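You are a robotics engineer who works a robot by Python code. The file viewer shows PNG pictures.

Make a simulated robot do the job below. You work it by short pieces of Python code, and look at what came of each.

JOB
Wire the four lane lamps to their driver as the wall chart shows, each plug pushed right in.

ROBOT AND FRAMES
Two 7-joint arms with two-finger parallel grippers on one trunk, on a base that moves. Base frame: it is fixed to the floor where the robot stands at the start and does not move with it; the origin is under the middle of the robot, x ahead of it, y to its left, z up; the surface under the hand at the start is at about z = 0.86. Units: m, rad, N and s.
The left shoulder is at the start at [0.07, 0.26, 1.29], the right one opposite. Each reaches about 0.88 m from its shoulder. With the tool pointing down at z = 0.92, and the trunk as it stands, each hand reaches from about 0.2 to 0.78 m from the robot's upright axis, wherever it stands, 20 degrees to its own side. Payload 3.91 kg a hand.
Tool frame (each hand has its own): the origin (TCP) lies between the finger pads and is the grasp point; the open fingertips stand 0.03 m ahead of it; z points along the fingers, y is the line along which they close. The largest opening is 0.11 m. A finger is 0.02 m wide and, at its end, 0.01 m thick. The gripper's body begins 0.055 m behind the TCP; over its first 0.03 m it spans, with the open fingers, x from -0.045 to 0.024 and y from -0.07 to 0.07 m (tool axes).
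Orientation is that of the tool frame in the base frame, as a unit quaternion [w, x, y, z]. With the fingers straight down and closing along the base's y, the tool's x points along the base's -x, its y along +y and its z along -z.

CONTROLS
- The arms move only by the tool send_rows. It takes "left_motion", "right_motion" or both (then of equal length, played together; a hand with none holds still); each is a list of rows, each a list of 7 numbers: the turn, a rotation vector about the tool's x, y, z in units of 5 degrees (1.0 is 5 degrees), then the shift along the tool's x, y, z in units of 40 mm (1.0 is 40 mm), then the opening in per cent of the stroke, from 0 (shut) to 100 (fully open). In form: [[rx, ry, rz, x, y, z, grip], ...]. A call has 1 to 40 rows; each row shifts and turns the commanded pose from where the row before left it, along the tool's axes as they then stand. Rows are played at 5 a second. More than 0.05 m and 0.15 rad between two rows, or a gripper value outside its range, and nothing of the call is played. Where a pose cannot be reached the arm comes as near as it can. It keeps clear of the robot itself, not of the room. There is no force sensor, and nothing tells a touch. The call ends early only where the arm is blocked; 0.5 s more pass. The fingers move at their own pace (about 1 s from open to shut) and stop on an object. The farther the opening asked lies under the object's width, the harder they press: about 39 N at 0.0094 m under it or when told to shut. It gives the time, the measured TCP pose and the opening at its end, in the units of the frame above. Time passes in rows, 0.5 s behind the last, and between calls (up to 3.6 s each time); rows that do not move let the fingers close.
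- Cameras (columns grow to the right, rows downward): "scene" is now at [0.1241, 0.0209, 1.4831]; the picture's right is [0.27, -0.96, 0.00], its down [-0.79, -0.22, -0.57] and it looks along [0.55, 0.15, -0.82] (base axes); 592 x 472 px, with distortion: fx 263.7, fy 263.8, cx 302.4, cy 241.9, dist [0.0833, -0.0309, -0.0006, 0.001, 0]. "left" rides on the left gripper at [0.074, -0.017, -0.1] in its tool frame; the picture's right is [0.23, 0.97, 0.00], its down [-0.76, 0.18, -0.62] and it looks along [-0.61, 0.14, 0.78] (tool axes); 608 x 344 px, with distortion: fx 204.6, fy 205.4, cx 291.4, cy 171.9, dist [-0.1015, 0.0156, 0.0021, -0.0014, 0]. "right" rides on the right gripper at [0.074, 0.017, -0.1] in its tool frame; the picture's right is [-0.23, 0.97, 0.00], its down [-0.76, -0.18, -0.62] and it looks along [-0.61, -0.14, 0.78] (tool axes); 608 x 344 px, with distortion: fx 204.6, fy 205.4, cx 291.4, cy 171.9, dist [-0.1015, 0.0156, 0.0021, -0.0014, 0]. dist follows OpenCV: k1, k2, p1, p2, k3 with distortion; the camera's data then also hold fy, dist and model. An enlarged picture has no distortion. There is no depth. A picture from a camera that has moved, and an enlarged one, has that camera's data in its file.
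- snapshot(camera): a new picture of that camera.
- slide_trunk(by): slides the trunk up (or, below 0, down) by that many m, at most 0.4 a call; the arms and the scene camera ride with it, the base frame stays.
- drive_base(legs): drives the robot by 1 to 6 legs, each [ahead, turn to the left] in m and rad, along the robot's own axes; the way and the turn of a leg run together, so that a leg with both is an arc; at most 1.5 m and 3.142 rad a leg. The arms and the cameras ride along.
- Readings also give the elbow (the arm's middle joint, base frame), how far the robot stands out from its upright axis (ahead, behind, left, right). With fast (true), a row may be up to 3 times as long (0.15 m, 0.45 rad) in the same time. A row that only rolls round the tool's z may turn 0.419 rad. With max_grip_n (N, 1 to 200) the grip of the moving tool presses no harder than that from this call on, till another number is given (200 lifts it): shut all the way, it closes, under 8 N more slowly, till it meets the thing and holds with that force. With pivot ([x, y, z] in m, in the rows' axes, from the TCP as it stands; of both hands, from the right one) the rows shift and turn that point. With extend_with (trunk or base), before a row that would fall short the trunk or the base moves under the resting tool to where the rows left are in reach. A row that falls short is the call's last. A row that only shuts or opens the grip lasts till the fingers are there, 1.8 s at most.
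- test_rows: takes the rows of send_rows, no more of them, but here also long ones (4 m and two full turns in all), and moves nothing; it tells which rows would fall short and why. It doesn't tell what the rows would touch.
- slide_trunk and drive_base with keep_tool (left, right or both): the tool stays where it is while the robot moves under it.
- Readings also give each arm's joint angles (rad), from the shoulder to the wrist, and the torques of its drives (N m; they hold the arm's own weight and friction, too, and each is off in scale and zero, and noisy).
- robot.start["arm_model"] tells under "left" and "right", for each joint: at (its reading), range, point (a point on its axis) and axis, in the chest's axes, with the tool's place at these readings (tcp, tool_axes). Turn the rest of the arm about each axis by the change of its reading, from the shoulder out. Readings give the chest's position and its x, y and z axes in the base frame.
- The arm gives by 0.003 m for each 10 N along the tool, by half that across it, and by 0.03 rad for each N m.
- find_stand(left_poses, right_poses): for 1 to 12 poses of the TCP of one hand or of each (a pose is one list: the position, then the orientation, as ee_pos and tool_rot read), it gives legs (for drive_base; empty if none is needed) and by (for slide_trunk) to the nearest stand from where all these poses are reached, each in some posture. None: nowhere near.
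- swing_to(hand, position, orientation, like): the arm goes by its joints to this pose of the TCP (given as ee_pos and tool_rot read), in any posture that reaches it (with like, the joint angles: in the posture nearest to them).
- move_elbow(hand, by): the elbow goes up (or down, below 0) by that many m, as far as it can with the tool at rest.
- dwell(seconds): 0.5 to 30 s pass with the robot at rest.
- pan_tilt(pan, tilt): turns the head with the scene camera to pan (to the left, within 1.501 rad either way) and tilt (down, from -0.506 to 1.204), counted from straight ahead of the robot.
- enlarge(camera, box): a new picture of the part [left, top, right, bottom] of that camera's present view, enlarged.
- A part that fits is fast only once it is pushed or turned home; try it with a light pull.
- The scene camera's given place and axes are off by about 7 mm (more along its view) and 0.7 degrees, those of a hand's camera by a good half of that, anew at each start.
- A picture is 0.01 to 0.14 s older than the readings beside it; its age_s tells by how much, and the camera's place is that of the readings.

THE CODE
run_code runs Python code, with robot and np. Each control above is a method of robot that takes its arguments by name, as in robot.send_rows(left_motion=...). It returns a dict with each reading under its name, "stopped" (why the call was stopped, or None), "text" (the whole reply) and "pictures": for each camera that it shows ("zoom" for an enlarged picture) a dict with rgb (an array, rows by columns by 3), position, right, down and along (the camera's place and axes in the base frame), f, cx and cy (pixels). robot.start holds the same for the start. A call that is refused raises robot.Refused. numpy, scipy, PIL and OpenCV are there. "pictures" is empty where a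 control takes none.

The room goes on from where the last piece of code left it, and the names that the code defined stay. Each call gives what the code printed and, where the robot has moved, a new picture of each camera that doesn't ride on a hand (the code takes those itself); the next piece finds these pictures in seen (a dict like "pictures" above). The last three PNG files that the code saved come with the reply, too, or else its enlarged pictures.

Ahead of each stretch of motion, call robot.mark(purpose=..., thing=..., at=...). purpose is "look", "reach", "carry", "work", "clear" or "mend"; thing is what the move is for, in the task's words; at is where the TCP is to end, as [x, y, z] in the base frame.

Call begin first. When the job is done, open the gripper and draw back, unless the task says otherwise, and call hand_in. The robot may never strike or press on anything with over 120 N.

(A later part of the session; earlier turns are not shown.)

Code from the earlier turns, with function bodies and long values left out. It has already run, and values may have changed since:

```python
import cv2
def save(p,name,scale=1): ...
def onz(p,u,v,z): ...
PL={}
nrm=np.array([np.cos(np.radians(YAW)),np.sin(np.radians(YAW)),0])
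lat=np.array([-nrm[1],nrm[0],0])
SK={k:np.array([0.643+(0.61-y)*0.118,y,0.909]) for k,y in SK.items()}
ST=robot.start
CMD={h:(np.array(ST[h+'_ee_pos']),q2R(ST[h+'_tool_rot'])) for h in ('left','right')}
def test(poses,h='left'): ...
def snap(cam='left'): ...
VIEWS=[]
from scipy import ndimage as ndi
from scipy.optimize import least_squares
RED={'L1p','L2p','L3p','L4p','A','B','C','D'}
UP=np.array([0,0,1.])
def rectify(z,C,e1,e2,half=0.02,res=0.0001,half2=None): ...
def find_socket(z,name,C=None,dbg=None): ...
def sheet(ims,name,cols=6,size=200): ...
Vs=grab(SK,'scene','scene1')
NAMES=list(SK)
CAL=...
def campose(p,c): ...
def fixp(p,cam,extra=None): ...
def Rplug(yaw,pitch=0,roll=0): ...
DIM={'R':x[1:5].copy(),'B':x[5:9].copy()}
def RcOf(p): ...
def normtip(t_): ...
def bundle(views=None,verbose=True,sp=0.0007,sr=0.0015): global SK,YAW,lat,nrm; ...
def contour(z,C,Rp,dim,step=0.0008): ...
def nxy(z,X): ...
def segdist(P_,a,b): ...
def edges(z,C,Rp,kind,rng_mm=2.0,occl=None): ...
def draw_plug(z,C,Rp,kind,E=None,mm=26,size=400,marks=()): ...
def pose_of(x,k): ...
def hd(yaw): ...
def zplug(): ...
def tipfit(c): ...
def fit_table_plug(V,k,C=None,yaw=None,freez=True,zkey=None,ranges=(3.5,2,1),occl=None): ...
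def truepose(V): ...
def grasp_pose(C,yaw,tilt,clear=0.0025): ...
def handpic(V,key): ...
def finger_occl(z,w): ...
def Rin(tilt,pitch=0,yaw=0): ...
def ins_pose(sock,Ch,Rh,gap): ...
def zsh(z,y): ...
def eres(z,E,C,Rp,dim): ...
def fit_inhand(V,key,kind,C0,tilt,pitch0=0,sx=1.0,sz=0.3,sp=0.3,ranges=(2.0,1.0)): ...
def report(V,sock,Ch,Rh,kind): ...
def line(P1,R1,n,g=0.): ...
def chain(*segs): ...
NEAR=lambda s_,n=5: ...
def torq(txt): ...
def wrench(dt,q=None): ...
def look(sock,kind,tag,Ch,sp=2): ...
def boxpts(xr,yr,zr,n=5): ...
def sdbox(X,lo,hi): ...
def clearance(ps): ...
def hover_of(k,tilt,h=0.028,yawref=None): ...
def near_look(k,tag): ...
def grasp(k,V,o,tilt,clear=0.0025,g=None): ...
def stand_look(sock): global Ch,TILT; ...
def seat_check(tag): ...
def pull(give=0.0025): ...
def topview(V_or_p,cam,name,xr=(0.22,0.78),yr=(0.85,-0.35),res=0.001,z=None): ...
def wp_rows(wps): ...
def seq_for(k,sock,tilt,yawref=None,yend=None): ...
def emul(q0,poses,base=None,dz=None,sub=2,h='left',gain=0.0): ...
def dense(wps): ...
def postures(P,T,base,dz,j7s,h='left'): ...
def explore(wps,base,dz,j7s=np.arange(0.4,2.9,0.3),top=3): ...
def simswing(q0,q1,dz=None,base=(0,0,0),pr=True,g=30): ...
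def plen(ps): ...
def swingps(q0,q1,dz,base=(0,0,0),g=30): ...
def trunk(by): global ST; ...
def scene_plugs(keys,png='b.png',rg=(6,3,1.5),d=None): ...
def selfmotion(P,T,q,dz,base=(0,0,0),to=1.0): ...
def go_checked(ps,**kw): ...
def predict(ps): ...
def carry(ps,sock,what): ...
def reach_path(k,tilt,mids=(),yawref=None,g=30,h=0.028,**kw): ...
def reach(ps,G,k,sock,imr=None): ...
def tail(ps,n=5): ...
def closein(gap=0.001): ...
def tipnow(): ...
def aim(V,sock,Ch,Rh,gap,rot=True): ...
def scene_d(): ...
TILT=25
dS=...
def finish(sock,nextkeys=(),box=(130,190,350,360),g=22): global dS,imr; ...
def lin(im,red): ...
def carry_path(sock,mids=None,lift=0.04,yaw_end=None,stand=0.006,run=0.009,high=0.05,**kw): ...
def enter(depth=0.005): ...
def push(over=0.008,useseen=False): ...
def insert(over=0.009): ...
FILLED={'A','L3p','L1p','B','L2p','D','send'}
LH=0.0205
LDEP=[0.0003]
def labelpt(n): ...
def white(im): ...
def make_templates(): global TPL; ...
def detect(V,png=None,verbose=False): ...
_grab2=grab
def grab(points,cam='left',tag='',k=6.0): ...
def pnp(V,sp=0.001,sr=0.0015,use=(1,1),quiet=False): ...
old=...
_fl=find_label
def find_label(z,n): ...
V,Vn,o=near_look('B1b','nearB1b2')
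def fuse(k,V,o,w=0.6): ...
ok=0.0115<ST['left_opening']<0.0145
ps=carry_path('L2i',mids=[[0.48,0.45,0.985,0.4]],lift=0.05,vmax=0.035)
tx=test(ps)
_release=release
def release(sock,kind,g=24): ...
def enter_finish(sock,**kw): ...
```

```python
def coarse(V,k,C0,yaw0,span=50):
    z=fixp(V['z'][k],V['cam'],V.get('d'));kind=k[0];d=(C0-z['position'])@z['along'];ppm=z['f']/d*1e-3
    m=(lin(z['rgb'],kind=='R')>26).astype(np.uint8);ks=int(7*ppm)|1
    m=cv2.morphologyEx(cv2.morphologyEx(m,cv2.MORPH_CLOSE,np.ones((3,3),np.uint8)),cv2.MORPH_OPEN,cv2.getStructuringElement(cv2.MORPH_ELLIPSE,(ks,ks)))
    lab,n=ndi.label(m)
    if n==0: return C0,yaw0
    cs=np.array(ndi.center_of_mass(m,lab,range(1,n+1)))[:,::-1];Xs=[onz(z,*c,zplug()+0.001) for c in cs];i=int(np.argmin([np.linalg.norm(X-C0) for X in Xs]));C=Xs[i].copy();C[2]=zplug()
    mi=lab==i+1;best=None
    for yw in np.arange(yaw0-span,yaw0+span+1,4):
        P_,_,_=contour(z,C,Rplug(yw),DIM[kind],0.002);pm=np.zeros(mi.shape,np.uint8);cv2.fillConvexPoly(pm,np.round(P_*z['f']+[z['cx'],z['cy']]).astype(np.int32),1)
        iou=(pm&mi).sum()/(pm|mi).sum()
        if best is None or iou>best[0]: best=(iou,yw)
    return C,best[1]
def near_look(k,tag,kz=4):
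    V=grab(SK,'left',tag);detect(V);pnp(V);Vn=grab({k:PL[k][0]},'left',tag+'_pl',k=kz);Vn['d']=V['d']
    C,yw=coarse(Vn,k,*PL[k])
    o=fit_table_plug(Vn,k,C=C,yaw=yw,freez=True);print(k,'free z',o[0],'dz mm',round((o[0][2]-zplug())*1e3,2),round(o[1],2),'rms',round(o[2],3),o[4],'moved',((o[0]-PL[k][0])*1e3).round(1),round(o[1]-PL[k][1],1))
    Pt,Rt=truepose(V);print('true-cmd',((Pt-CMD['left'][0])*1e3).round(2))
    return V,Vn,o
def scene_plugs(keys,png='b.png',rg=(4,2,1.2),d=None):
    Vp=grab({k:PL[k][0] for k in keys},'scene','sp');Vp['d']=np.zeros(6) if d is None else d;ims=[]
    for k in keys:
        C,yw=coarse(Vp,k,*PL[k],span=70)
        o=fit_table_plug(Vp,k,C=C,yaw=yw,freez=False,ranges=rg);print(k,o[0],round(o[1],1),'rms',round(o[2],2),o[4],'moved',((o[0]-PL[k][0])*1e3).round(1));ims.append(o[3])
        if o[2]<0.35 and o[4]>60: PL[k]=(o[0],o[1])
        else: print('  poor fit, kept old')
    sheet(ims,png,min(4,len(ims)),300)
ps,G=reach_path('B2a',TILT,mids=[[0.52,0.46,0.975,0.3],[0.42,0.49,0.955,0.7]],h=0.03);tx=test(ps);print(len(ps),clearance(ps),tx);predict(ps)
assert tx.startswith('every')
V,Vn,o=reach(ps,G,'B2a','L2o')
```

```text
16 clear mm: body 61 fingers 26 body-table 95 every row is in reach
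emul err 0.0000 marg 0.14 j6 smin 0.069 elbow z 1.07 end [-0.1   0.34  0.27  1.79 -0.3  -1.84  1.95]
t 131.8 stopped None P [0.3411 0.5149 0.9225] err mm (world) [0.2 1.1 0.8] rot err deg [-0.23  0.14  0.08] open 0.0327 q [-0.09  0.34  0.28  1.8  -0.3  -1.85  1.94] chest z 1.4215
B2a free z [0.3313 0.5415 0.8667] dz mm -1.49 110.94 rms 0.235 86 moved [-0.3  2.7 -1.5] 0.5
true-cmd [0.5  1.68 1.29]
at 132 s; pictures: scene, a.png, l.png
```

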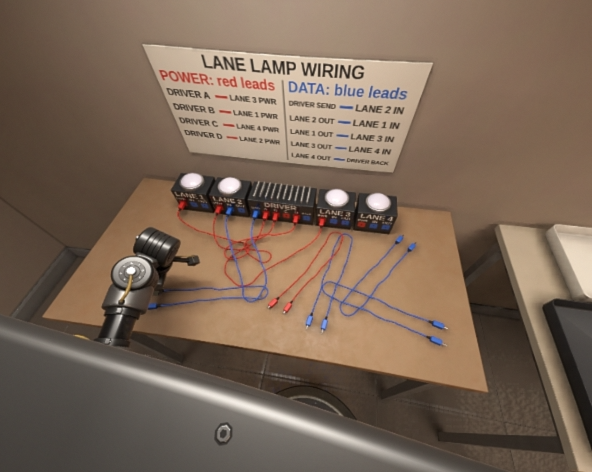

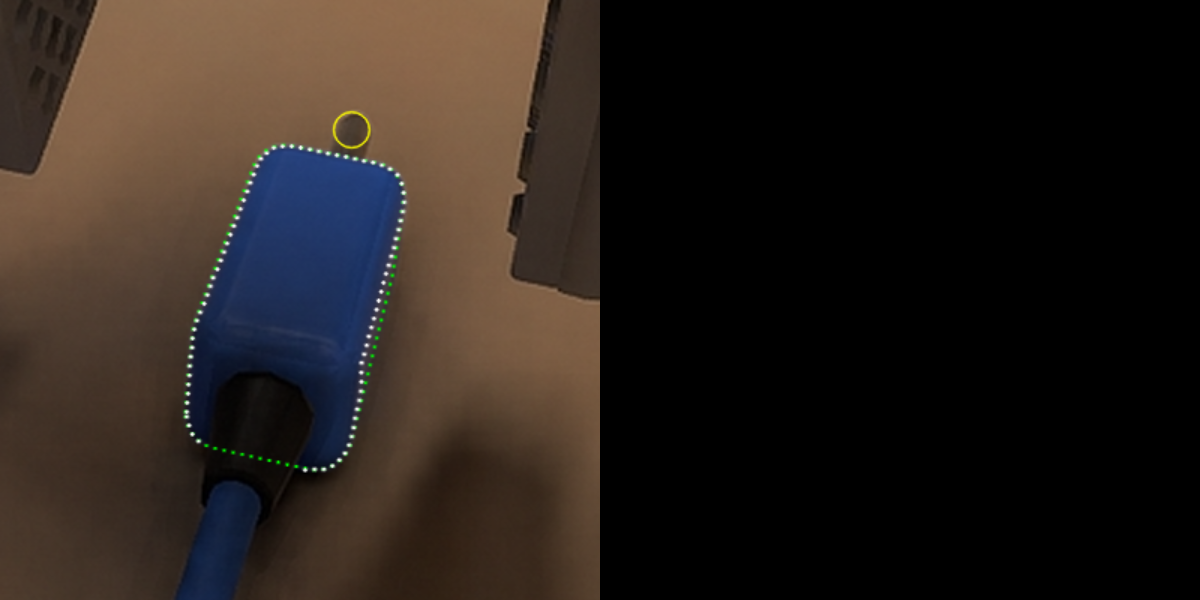

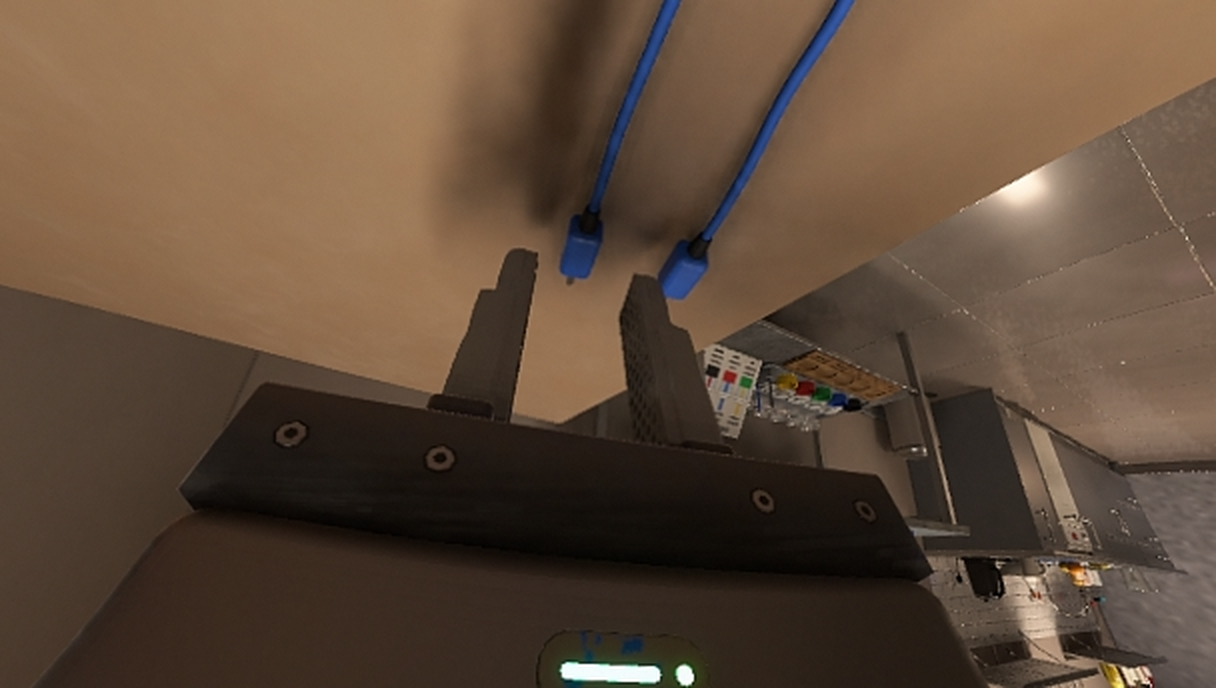

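```python
im=grasp('B2a',V,fuse('B2a',V,o,0.8),TILT,clear=0.002)
ok=0.0115<ST['left_opening']<0.0145
OFF=np.array([0.0002,0.002,0.0005])
ps=carry_path('L2o',mids=[[0.41,0.48,0.96,0.35],[0.51,0.42,0.99,0.75]],lift=0.035,vmax=0.033);tail(ps,6);tx=test(ps);print(len(ps),clearance(ps),tx);predict(ps)
assert ok and tx.startswith('every');carry(ps,'L2o','blue');print(tipnow()*1e3)
```

```text
range seen-plane mm 2.32
t 133.9 stopped None P [0.3376 0.5278 0.8947] err mm (world) [1.1 2.3 2.3] rot err deg [-0.21 -0.05  0.29] open 0.0126 q [-0.11  0.37  0.26  1.7  -0.28 -1.75  1.97] chest z 1.4215
C0 [-1.31  0.32 29.61]
in hand shift fwd/left/up mm, pitch, yaw [ 1.28  0.01  0.4  -0.01  0.02] med 0.057 n 34 C [-2.64  0.01 29.78]
[(-65, 17, 56, 19), (-40, 6, 52, 12), (-22, 0, 34, 7), (-14, 0, 10, 6), (-9, 0, 0, 6), (-4, 0, 0, 6)]
20 clear mm: body 40 fingers 28 body-table 77 every row is in reach
emul err 0.0001 marg 0.19 j6 smin 0.068 elbow z 1.06 end [ 0.42  0.29  0.1   1.23 -0.66 -1.17  0.62]
t 138.4 stopped None P [0.6241 0.3957 0.9276] err mm (world) [0.  1.9 1. ] rot err deg [-0.12 -0.1  -0.02] open 0.0126 q [ 0.42  0.29  0.09  1.24 -0.67 -1.16  0.63] chest z 1.4213
pnp L1i L1o C back #L1p #L1i #L1o #L2p #send #A #B #C #D d [-0.16 -0.63 -0.09 -0.33  0.92  0.38] rms 0.36
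in hand shift fwd/left/up mm, pitch, yaw [ 0.37 -0.07  0.02  0.74  0.04] med 0.115 n 34 C [-2.98 -0.07 29.92]
tip (in,left,up) mm [-6.1  -0.08  0.33] front [-20.1   -0.12   0.12] yaw,pitch,roll [0.19 0.87 0.12] true-cmd [-0.12  1.78  0.36]
[-6.4687 -0.0209 -0.0456]
at 138 s; pictures: scene, a.png, l.png
```

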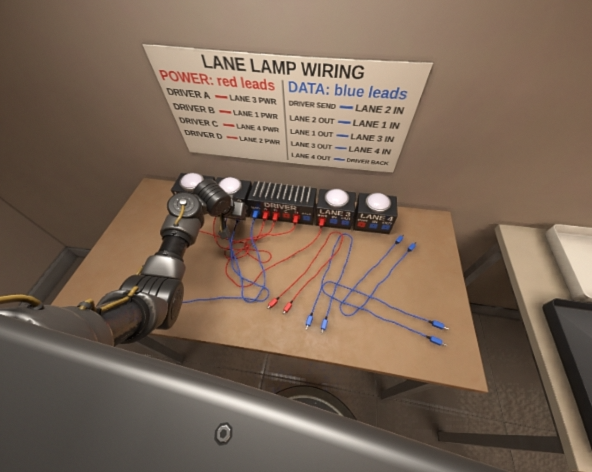

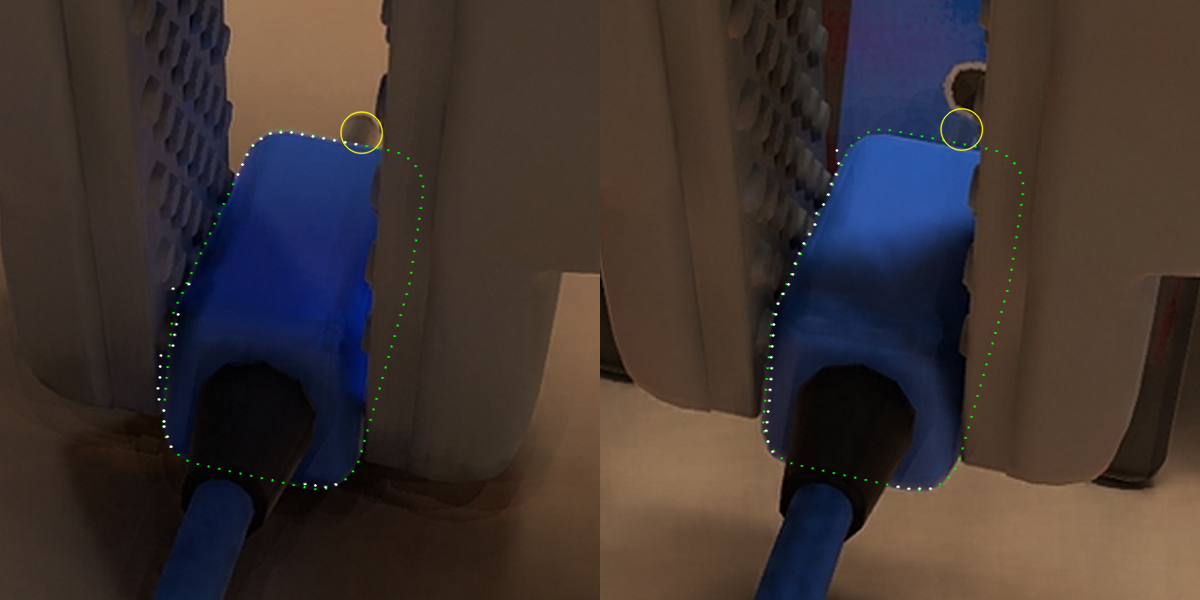

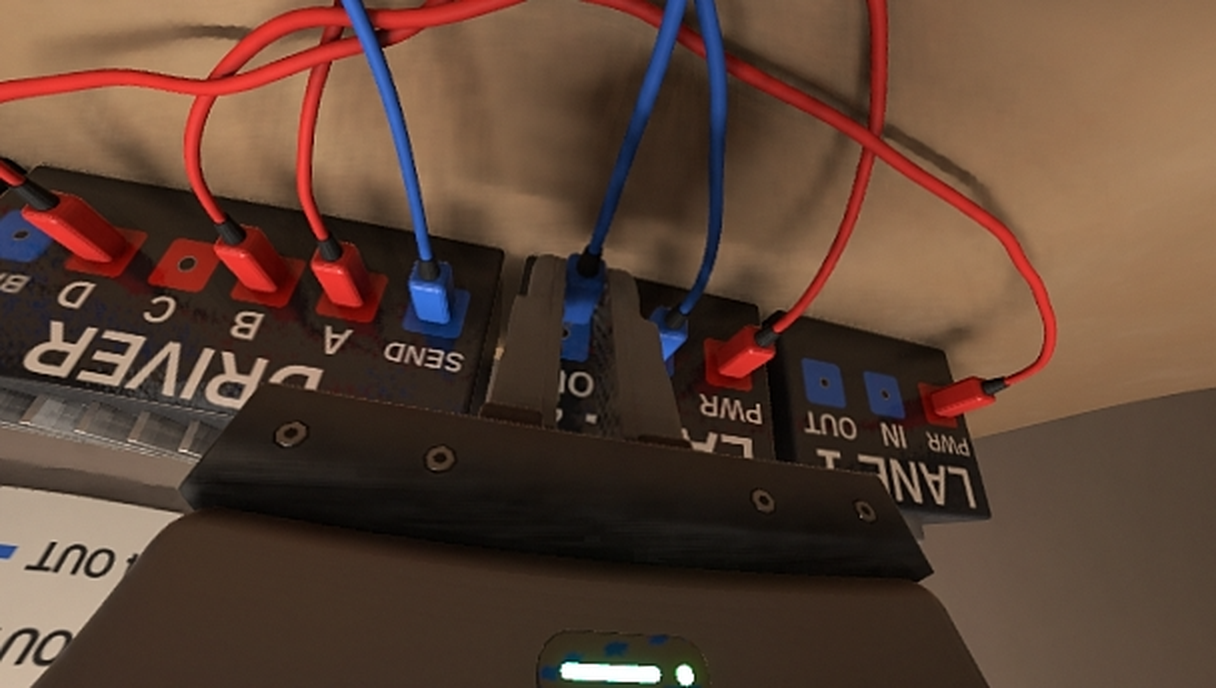

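```python
finish('L2o',nextkeys=('B2b',))
```

```text
t 140.8 stopped None P [0.6456 0.3975 0.9267] err mm (world) [-7.8  0.6 -0. ] rot err deg [-0.03  1.    0.02] open 0.0126 q [ 0.51  0.3   0.05  1.09 -0.63 -1.13  0.59] chest z 1.4223
force [14.5  0.5  4.6]
pnp L1i L1o C #L1p #L1i #L1o #L2p #send #A #B #C d [ 0.03 -0.52 -0.53 -0.29  0.14  0.56] rms 0.37
in hand shift fwd/left/up mm, pitch, yaw [ 0.32 -0.11 -0.02 -0.08  0.02] med 0.078 n 27 C [-2.93 -0.11 29.93]
tip (in,left,up) mm [15.36 -0.26 -0.52] front [ 1.36 -0.24 -0.24] yaw,pitch,roll [-0.1  -1.14 -0.08] true-cmd [-7.58  1.81  0.73]
depth (ray-corrected) 0.85 give -7.6
t 141.8 stopped None P [0.6452 0.3975 0.9262] err mm (world) [ 2.3  1.6 -0.5] rot err deg [ 0.21  0.07 -0.17] open 0.0126 q [ 0.49  0.3   0.06  1.13 -0.64 -1.13  0.6 ] chest z 1.4218
force [-2.7  0.6  3.9]
pnp L1i L1o C #L1p #L1i #L1o #L2p #send #A #B #C d [-0.01 -0.41 -0.15 -0.25  0.23  0.75] rms 0.39
in hand shift fwd/left/up mm, pitch, yaw [ 0.13 -0.07 -0.02 -0.13  0.01] med 0.098 n 27 C [-2.75 -0.06 29.85]
tip (in,left,up) mm [15.17 -0.18 -0.4 ] front [ 1.17 -0.18 -0.34] yaw,pitch,roll [-0.02 -0.25 -0.26] true-cmd [2.57 1.86 0.17]
after pull -0.19 mm
t 143.3 stopped None P [0.6322 0.3974 0.9629] err mm (world) [1.3 2.8 1.2] rot err deg [ 0.17  0.2  -0.16] open 0.0238 q [ 0.47  0.26  0.2   1.28 -0.79 -1.27  0.64] chest z 1.4218
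pnp L1i L1o C back #L1p #L1i #L1o #L2p #send #A #B #C #D d [-0.26 -0.73 -0.47 -0.16  0.17 -0.76] rms 0.38
pnp L1o C back L3i L3o L4p L4i L4o #send #A #B #C #D #back #L3p #L3i #L3o #L4p #L4i #L4o d [ 0.09  0.2  -0.64 -0.67 -0.19  0.33] rms 0.26
code26:22: RuntimeWarning: Mean of empty slice.
  return x[:3]*1e-3,x[3],np.sqrt((r_.fun[:-1]**2).mean()),draw_plug(z,x[:3]*1e-3,Rplug(x[3]),kind,E),len(E)
numpy/_core/_methods.py:144: RuntimeWarning: invalid value encountered in scalar divide
  ret = ret.dtype.type(ret / rcount)
B2b [0.2892 0.5207 0.8681] 111.5 rms nan 0 moved [0. 0. 0.]
  poor fit, kept old
at 143 s; pictures: scene, b.png, a.png, c.png
```

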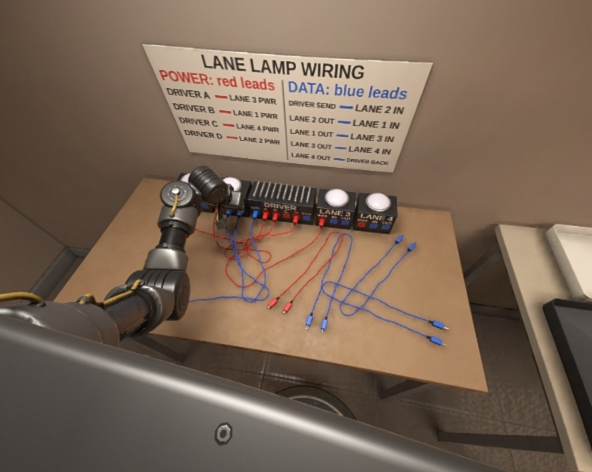

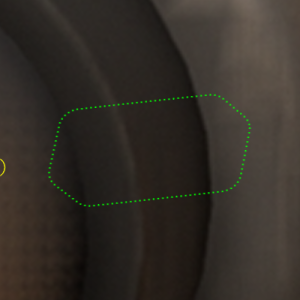

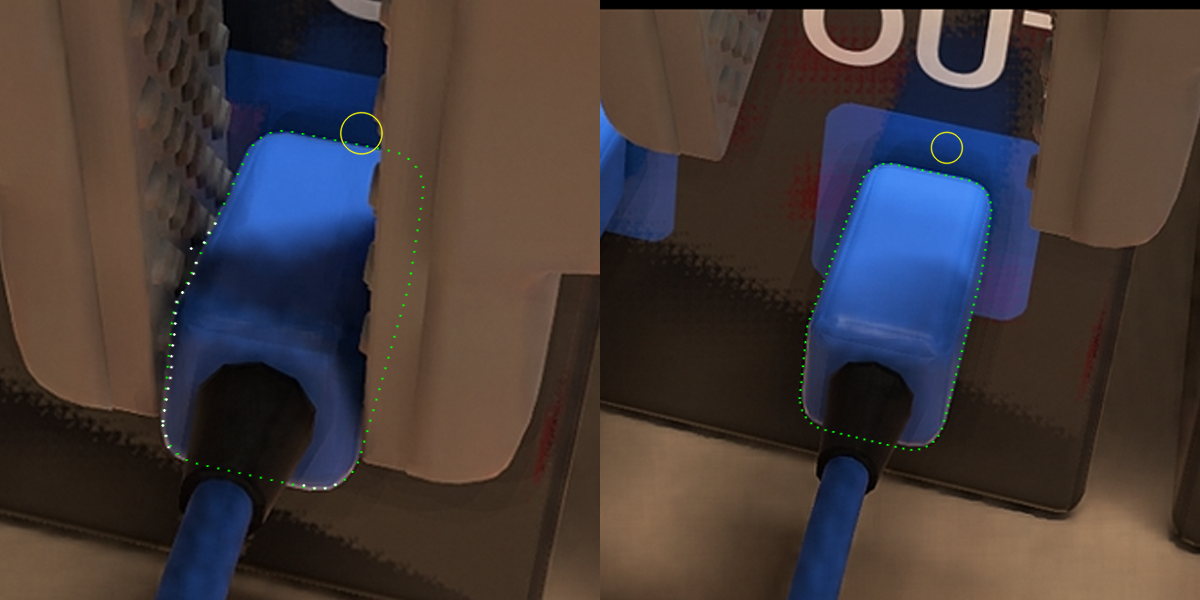

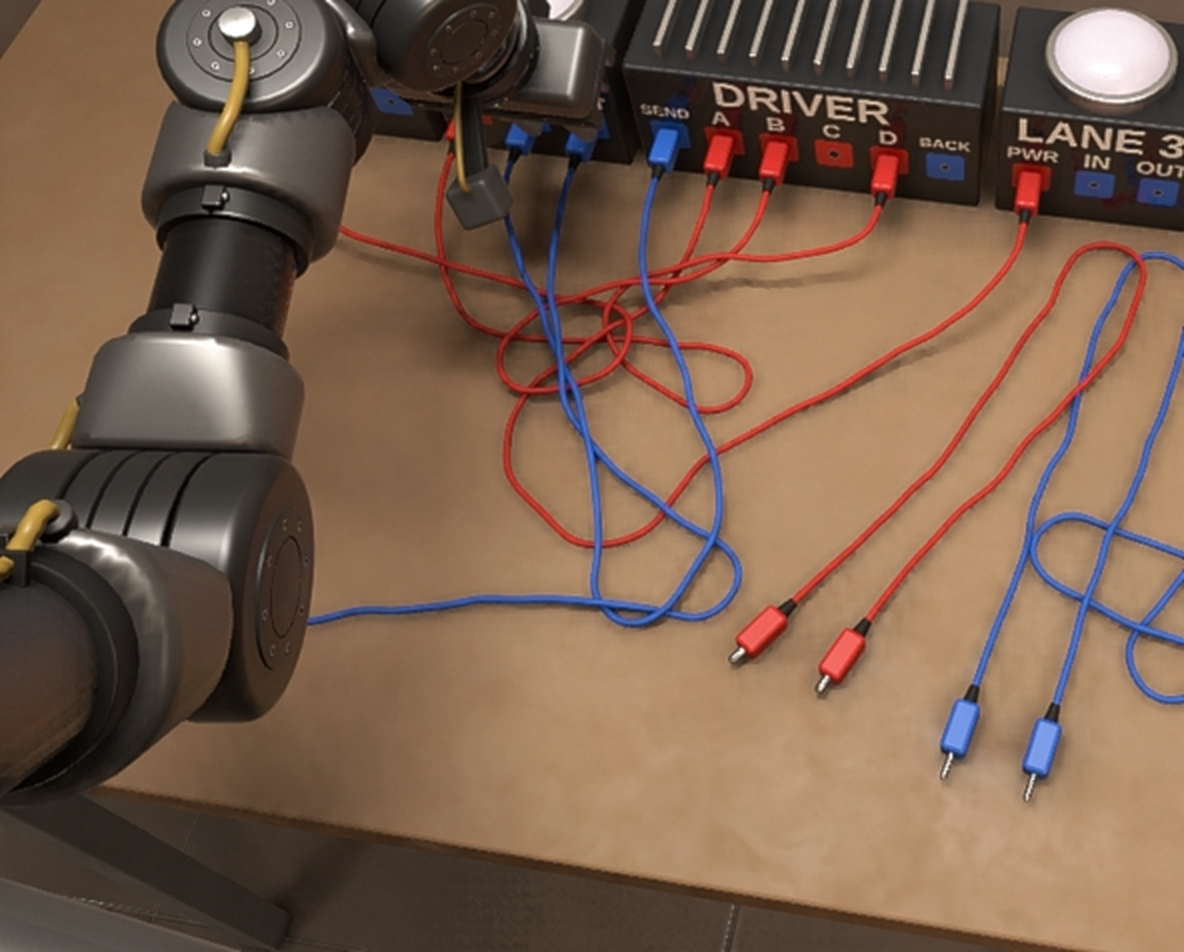

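```python
PL['B2b']=(PL['B2b'][0],113.)
ps,G=reach_path('B2b',TILT,mids=[[0.52,0.44,0.975,0.3],[0.40,0.47,0.95,0.7]],h=0.028);tx=test(ps);print(len(ps),clearance(ps),tx);predict(ps)
assert tx.startswith('every')
V,Vn,o=reach(ps,G,'B2b','L1i')
```

```text
17 clear mm: body 63 fingers 28 body-table 93 every row is in reach
emul err 0.0000 marg 0.12 j6 smin 0.075 elbow z 1.06 end [-0.22  0.35  0.22  1.91 -0.13 -1.87  1.93]
t 147.2 stopped None P [0.2979 0.5007 0.92  ] err mm (world) [-1.4  3.8  0.1] rot err deg [-0.03 -0.34 -0.07] open 0.0329 q [-0.22  0.36  0.22  1.91 -0.12 -1.86  1.92] chest z 1.4226
B2b free z [0.2875 0.5273 0.8669] dz mm -1.28 112.08 rms 0.293 84 moved [-1.7  6.6 -1.3] -0.9
true-cmd [-0.9   4.06  0.58]
at 147 s; pictures: scene, a.png, l.png
```

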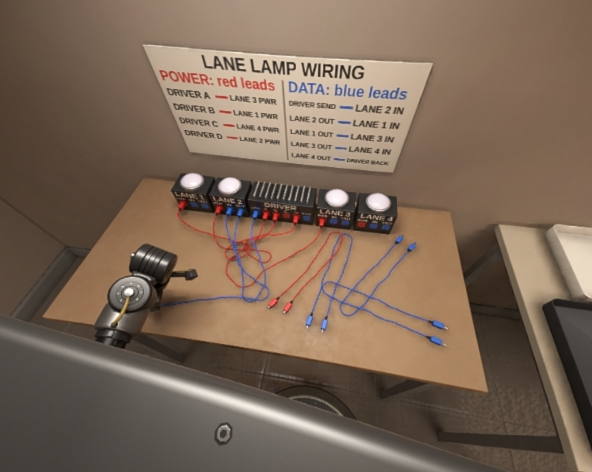

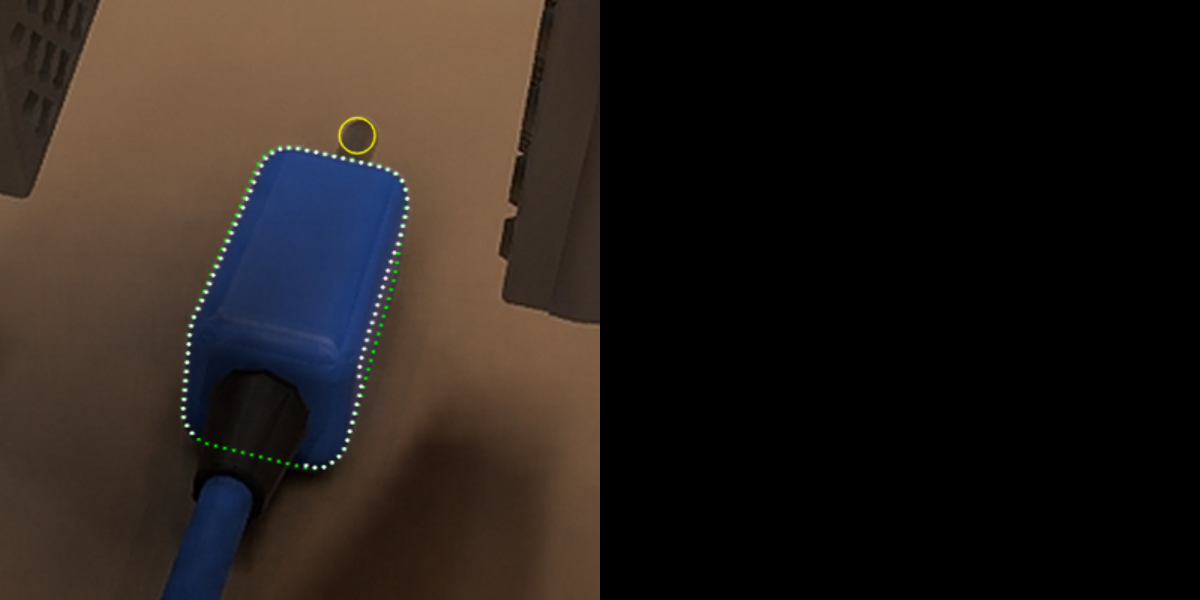

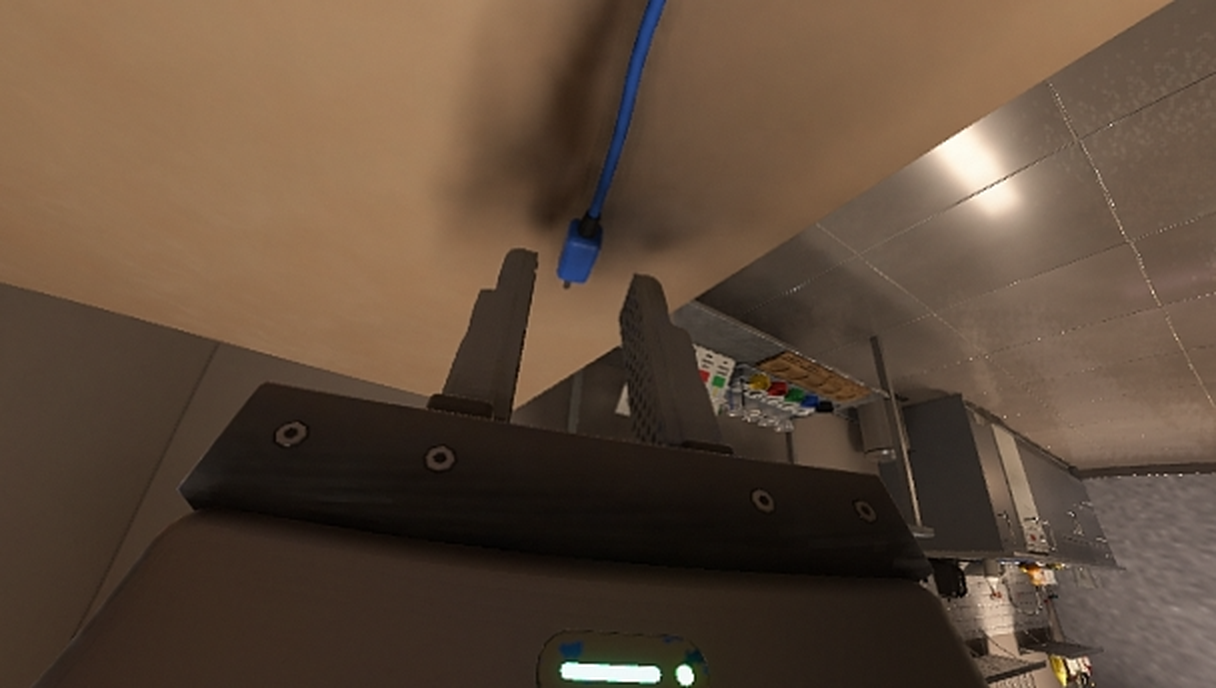

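```python
im=grasp('B2b',V,fuse('B2b',V,o,0.8),TILT,clear=0.002)
ok=0.0115<ST['left_opening']<0.0145
OFF=np.array([0.0002,0.002,0.0005])
ps=carry_path('L1i',mids=[[0.39,0.51,0.945,0.4],[0.50,0.54,0.975,0.8]],lift=0.03,high=0.04,vmax=0.03);tail(ps,6);tx=test(ps);print(len(ps),clearance(ps),tx);predict(ps)
assert ok and tx.startswith('every');carry(ps,'L1i','blue');print(tipnow()*1e3)
```

```text
range seen-plane mm 2.05
t 149.3 stopped None P [0.2942 0.5121 0.8939] err mm (world) [-0.1  2.9  0.7] rot err deg [-0.12 -0.14 -0.09] open 0.0129 q [-0.24  0.37  0.21  1.83 -0.11 -1.76  1.92] chest z 1.4226
C0 [-1.81  0.18 29.87]
in hand shift fwd/left/up mm, pitch, yaw [ 0.95 -0.05  0.05 -0.05  0.02] med 0.069 n 33 C [-2.69 -0.05 30.22]
[(-75, -10, 45, 19), (-46, -4, 42, 12), (-24, 0, 30, 8), (-14, 0, 9, 6), (-9, 0, 0, 6), (-4, 0, 0, 6)]
20 clear mm: body 41 fingers 28 body-table 77 every row is in reach
emul err 0.0001 marg 0.20 j6 smin 0.069 elbow z 1.06 end [ 0.52  0.43  0.45  0.9  -0.66 -1.05  0.18]
t 153.8 stopped None P [0.6075 0.5707 0.9281] err mm (world) [1.5 2.7 1.1] rot err deg [ 0.09  0.27 -0.06] open 0.0129 q [ 0.52  0.44  0.44  0.88 -0.68 -1.05  0.2 ] chest z 1.421
pnp L1o #L1o #L2p #L2i #L2o d [ 0.17  0.06 -0.14 -0.11  0.1   0.56] rms 0.4
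in hand shift fwd/left/up mm, pitch, yaw [ 0.4  -0.05  0.03  0.71  0.04] med 0.104 n 34 C [-3.07 -0.1  30.37]
tip (in,left,up) mm [-4.49  0.91  1.26] front [-18.49   0.9    1.15] yaw,pitch,roll [ 0.04  0.46 -0.14] true-cmd [1.63 2.97 1.57]
[-4.8885  0.9396  0.8894]
at 154 s; pictures: scene, a.png, l.png
```

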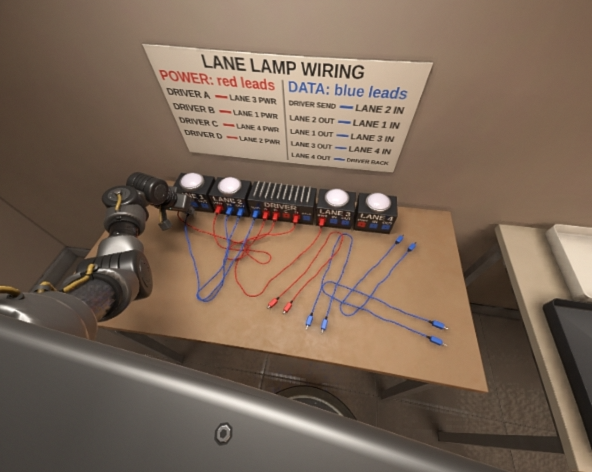

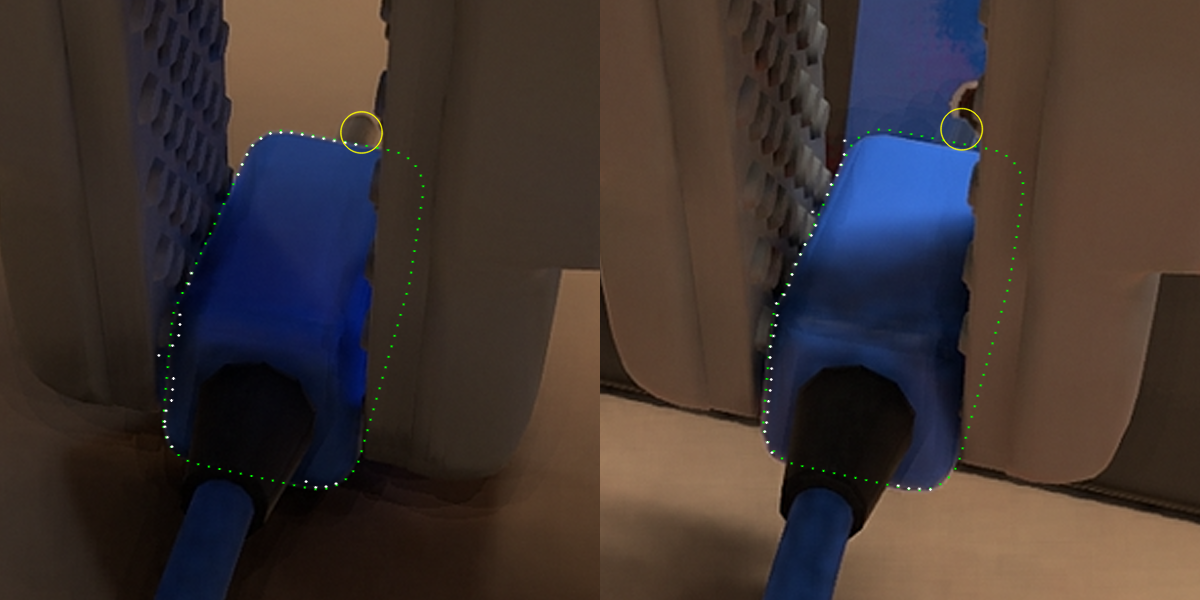

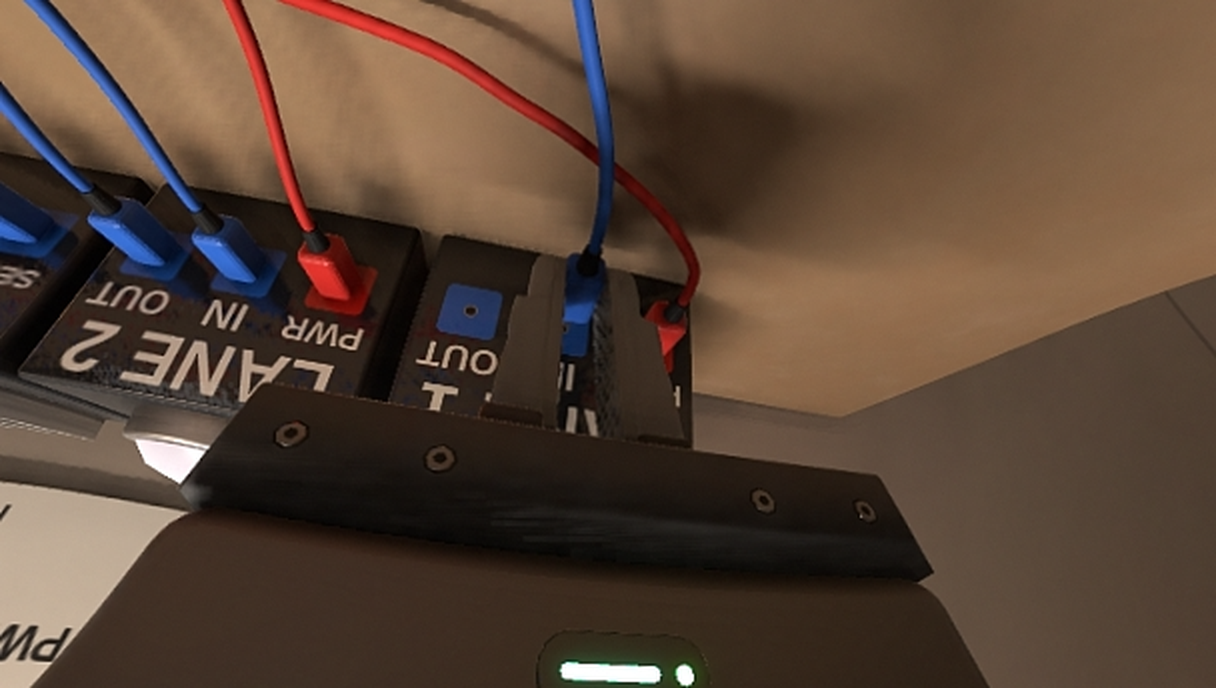

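```python
enter_finish('L1i',nextkeys=('R4a','R4b','B3a','B3b'),box=(160,190,460,370))
```

```text
t 155.0 stopped None P [0.615  0.5711 0.9269] err mm (world) [-0.9  3.   0.8] rot err deg [ 0.07  0.05 -0.08] open 0.0129 q [ 0.55  0.44  0.41  0.84 -0.64 -1.02  0.18] chest z 1.421
force [ 0.3 -1.8  2. ]
pnp L1o #L1o #L2p #L2i #L2o d [-0.46  0.32  0.55 -0.23  0.31  0.22] rms 0.46
in hand shift fwd/left/up mm, pitch, yaw [ 0.28 -0.09 -0.02 -0.33  0.02] med 0.084 n 33 C [-2.94 -0.15 30.36]
tip (in,left,up) mm [ 4.14 -0.35 -0.21] front [-9.86 -0.38 -0.17] yaw,pitch,roll [ 0.14 -0.18  0.03] true-cmd [0.37 2.48 1.28]
[ 3.8547 -0.2659 -0.028 ]
t 156.6 stopped None P [0.6267 0.5718 0.9278] err mm (world) [-8.3  1.4  1.6] rot err deg [0.03 0.9  0.11] open 0.0129 q [ 0.62  0.46  0.36  0.72 -0.58 -1.    0.13] chest z 1.421
force [14.4 -0.9  2.8]
pnp L1o #L1o #L2p #L2i #L2o d [-0.17 -0.14  0.36  0.07  0.48 -0.02] rms 0.46
in hand shift fwd/left/up mm, pitch, yaw [ 0.19 -0.07 -0.01 -0.18  0.01] med 0.08 n 29 C [-2.86 -0.13 30.32]
tip (in,left,up) mm [15.03 -0.29 -0.38] front [ 1.04 -0.27 -0.12] yaw,pitch,roll [-0.08 -1.08  0.07] true-cmd [-7.35  2.35  1.72]
depth (ray-corrected) 0.78 give -7.3
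t 157.5 stopped None P [0.6266 0.572  0.926 ] err mm (world) [ 1.9  2.7 -0.2] rot err deg [ 0.04  0.07 -0.02] open 0.0129 q [ 0.59  0.45  0.38  0.78 -0.61 -1.    0.15] chest z 1.4208
force [-0.7 -2.2  1. ]
pnp L1o #L1o #L2p #L2i #L2o d [ 0.35  0.49 -0.35 -0.26  0.33  0.64] rms 0.49
in hand shift fwd/left/up mm, pitch, yaw [ 0.28 -0.08 -0.01 -0.07  0.02] med 0.102 n 30 C [-2.94 -0.13 30.35]
tip (in,left,up) mm [15.2  -0.29 -0.21] front [ 1.2  -0.29 -0.2 ] yaw,pitch,roll [-0.01 -0.06  0.12] true-cmd [2.66 2.29 1.14]
after pull 0.17 mm
t 159.3 stopped None P [0.6125 0.5698 0.9612] err mm (world) [-0.2  1.7  0. ] rot err deg [-0.14 -0.16 -0.09] open 0.0238 q [ 0.54  0.43  0.49  0.97 -0.76 -1.15  0.25] chest z 1.4208
pnp L1o #L1i #L1o #L2p #L2i #L2o d [ 0.67  0.67 -0.32 -0.28  0.42  0.19] rms 0.44
pnp L1o C back L3i L3o L4p L4i L4o #L1o #L2p #L2i #L2o #send #A #B #C #D #back #L3p #L3i #L3o #L4p #L4i #L4o d [ 0.2   0.29 -0.62 -0.61 -0.42  0.31] rms 0.21
R4a [0.3842 0.1881 0.8681] 151.6 rms 0.11 87 moved [0.4 0.1 0. ]
R4b [0.3821 0.1423 0.8681] 161.9 rms 0.21 86 moved [0.3 0.1 0. ]
B3a [0.3603 0.0721 0.8681] 175.0 rms 0.31 89 moved [-0.1 -0.   0. ]
B3b [0.3612 0.0289 0.8681] 175.3 rms 0.3 88 moved [ 0.2 -0.1  0. ]
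at 159 s; pictures: scene, b.png, a.png, c.png
```

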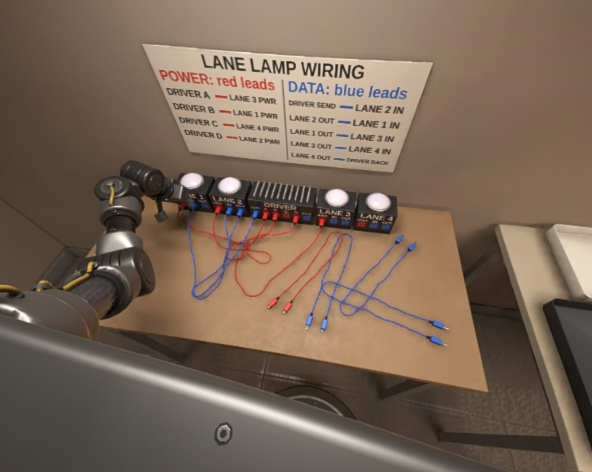

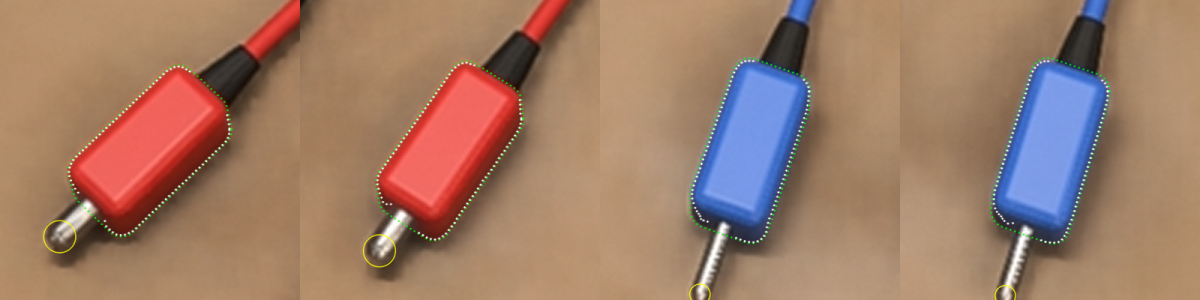

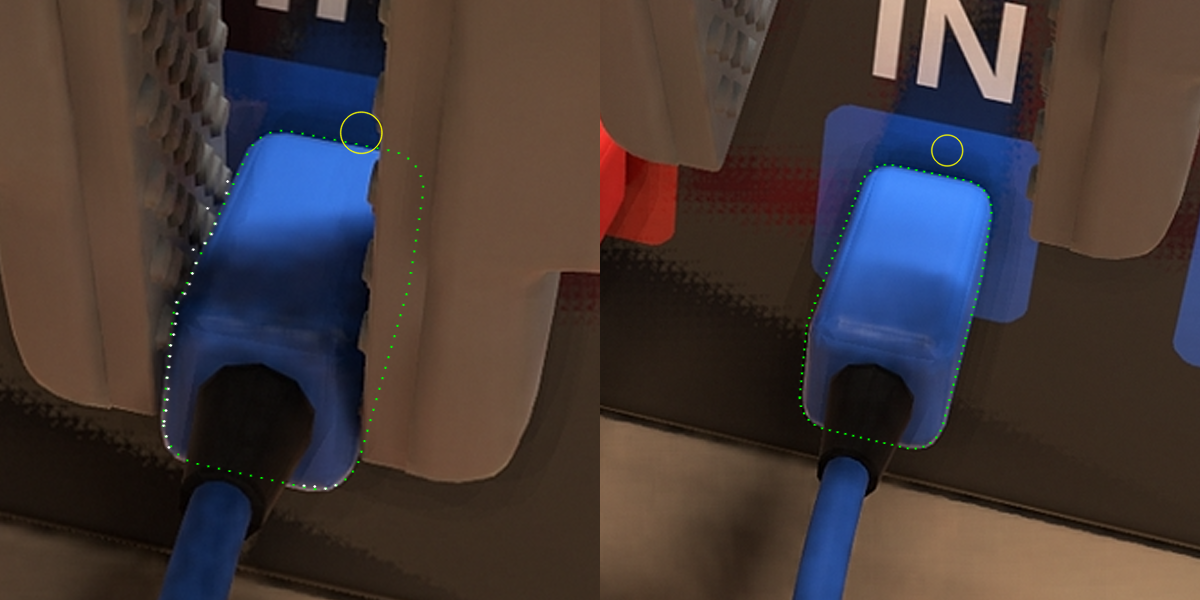

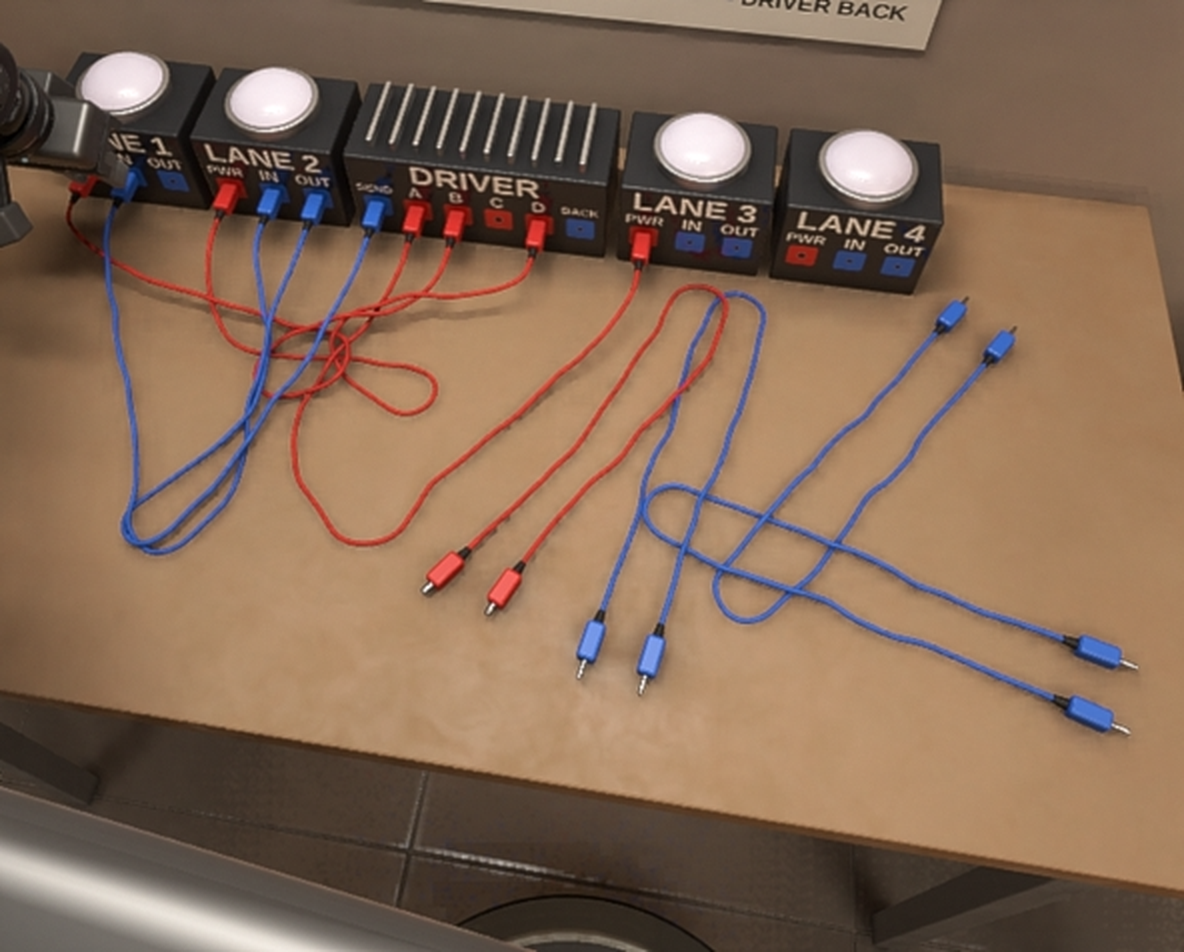

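```python
scene_plugs(['B4a','B4b','B5a','B5b'],d=dS)
save(robot.enlarge(camera='scene',box=[305,265,385,325])['pictures']['zoom'],'a.png',2)
save(robot.enlarge(camera='scene',box=[305,222,385,282])['pictures']['zoom'],'b.png',2)
save(snap('right'),'c.png',2)
print(ST['text'])
```

```text
B4a [ 0.7099 -0.1561  0.8681] -28.2 rms 0.08 91 moved [0.1 0.  0. ]
B4b [ 0.6883 -0.1968  0.8681] -28.3 rms 0.07 92 moved [ 0.  -0.1  0. ]
B5a [ 0.4434 -0.2716  0.8681] -98.4 rms 0.06 104 moved [ 0.2 -0.1  0. ]
B5b [ 0.3984 -0.2652  0.8681] -101.2 rms 0.06 104 moved [ 0.3 -0.2  0. ]
time_s: 159.3
left_ee_pos: [0.6125, 0.5698, 0.9612]
left_tool_rot: [0.218, -0.05, 0.975, 0.012]
left_opening: 0.0238
left_joint angles: [0.543, 0.431, 0.49, 0.974, -0.759, -1.154, 0.25]
left_joint torques: [16.14, 11.05, 0.69, 8.04, 0.1, 0.43, -0.03]
left_elbow: [0.2642, 0.4296, 1.1466]
right_ee_pos: [0.4195, -0.4004, 1.3016]
right_tool_rot: [0.002, 0.423, 0.906, 0.0]
right_opening: 0.1103
right_joint angles: [2.445, 0.965, -2.258, 2.136, -1.388, 0.421, -2.794]
right_joint torques: [16.33, -8.73, 8.83, -1.88, -0.06, -0.04, 0.01]
right_elbow: [0.2359, -0.5563, 1.5873]
left joints allow a turn about the tool's z of: [5.236, -5.934]
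trunk travel left (down, up): [-0.932, 0.008]
robot x, y, heading: [0.0045, 0.003, 0.0]
stands out: [0.636, 0.284, 0.626, 0.637]
chest position: [0.0013, 0.0, 1.4208]
chest axes: [[1.0, 0.0, -0.0004], [0.0, 1.0, 0.0], [0.0004, 0.0, 1.0]]
head pan, tilt: [0.272, 0.962]
at 159 s; pictures: a.png, b.png, c.png
```

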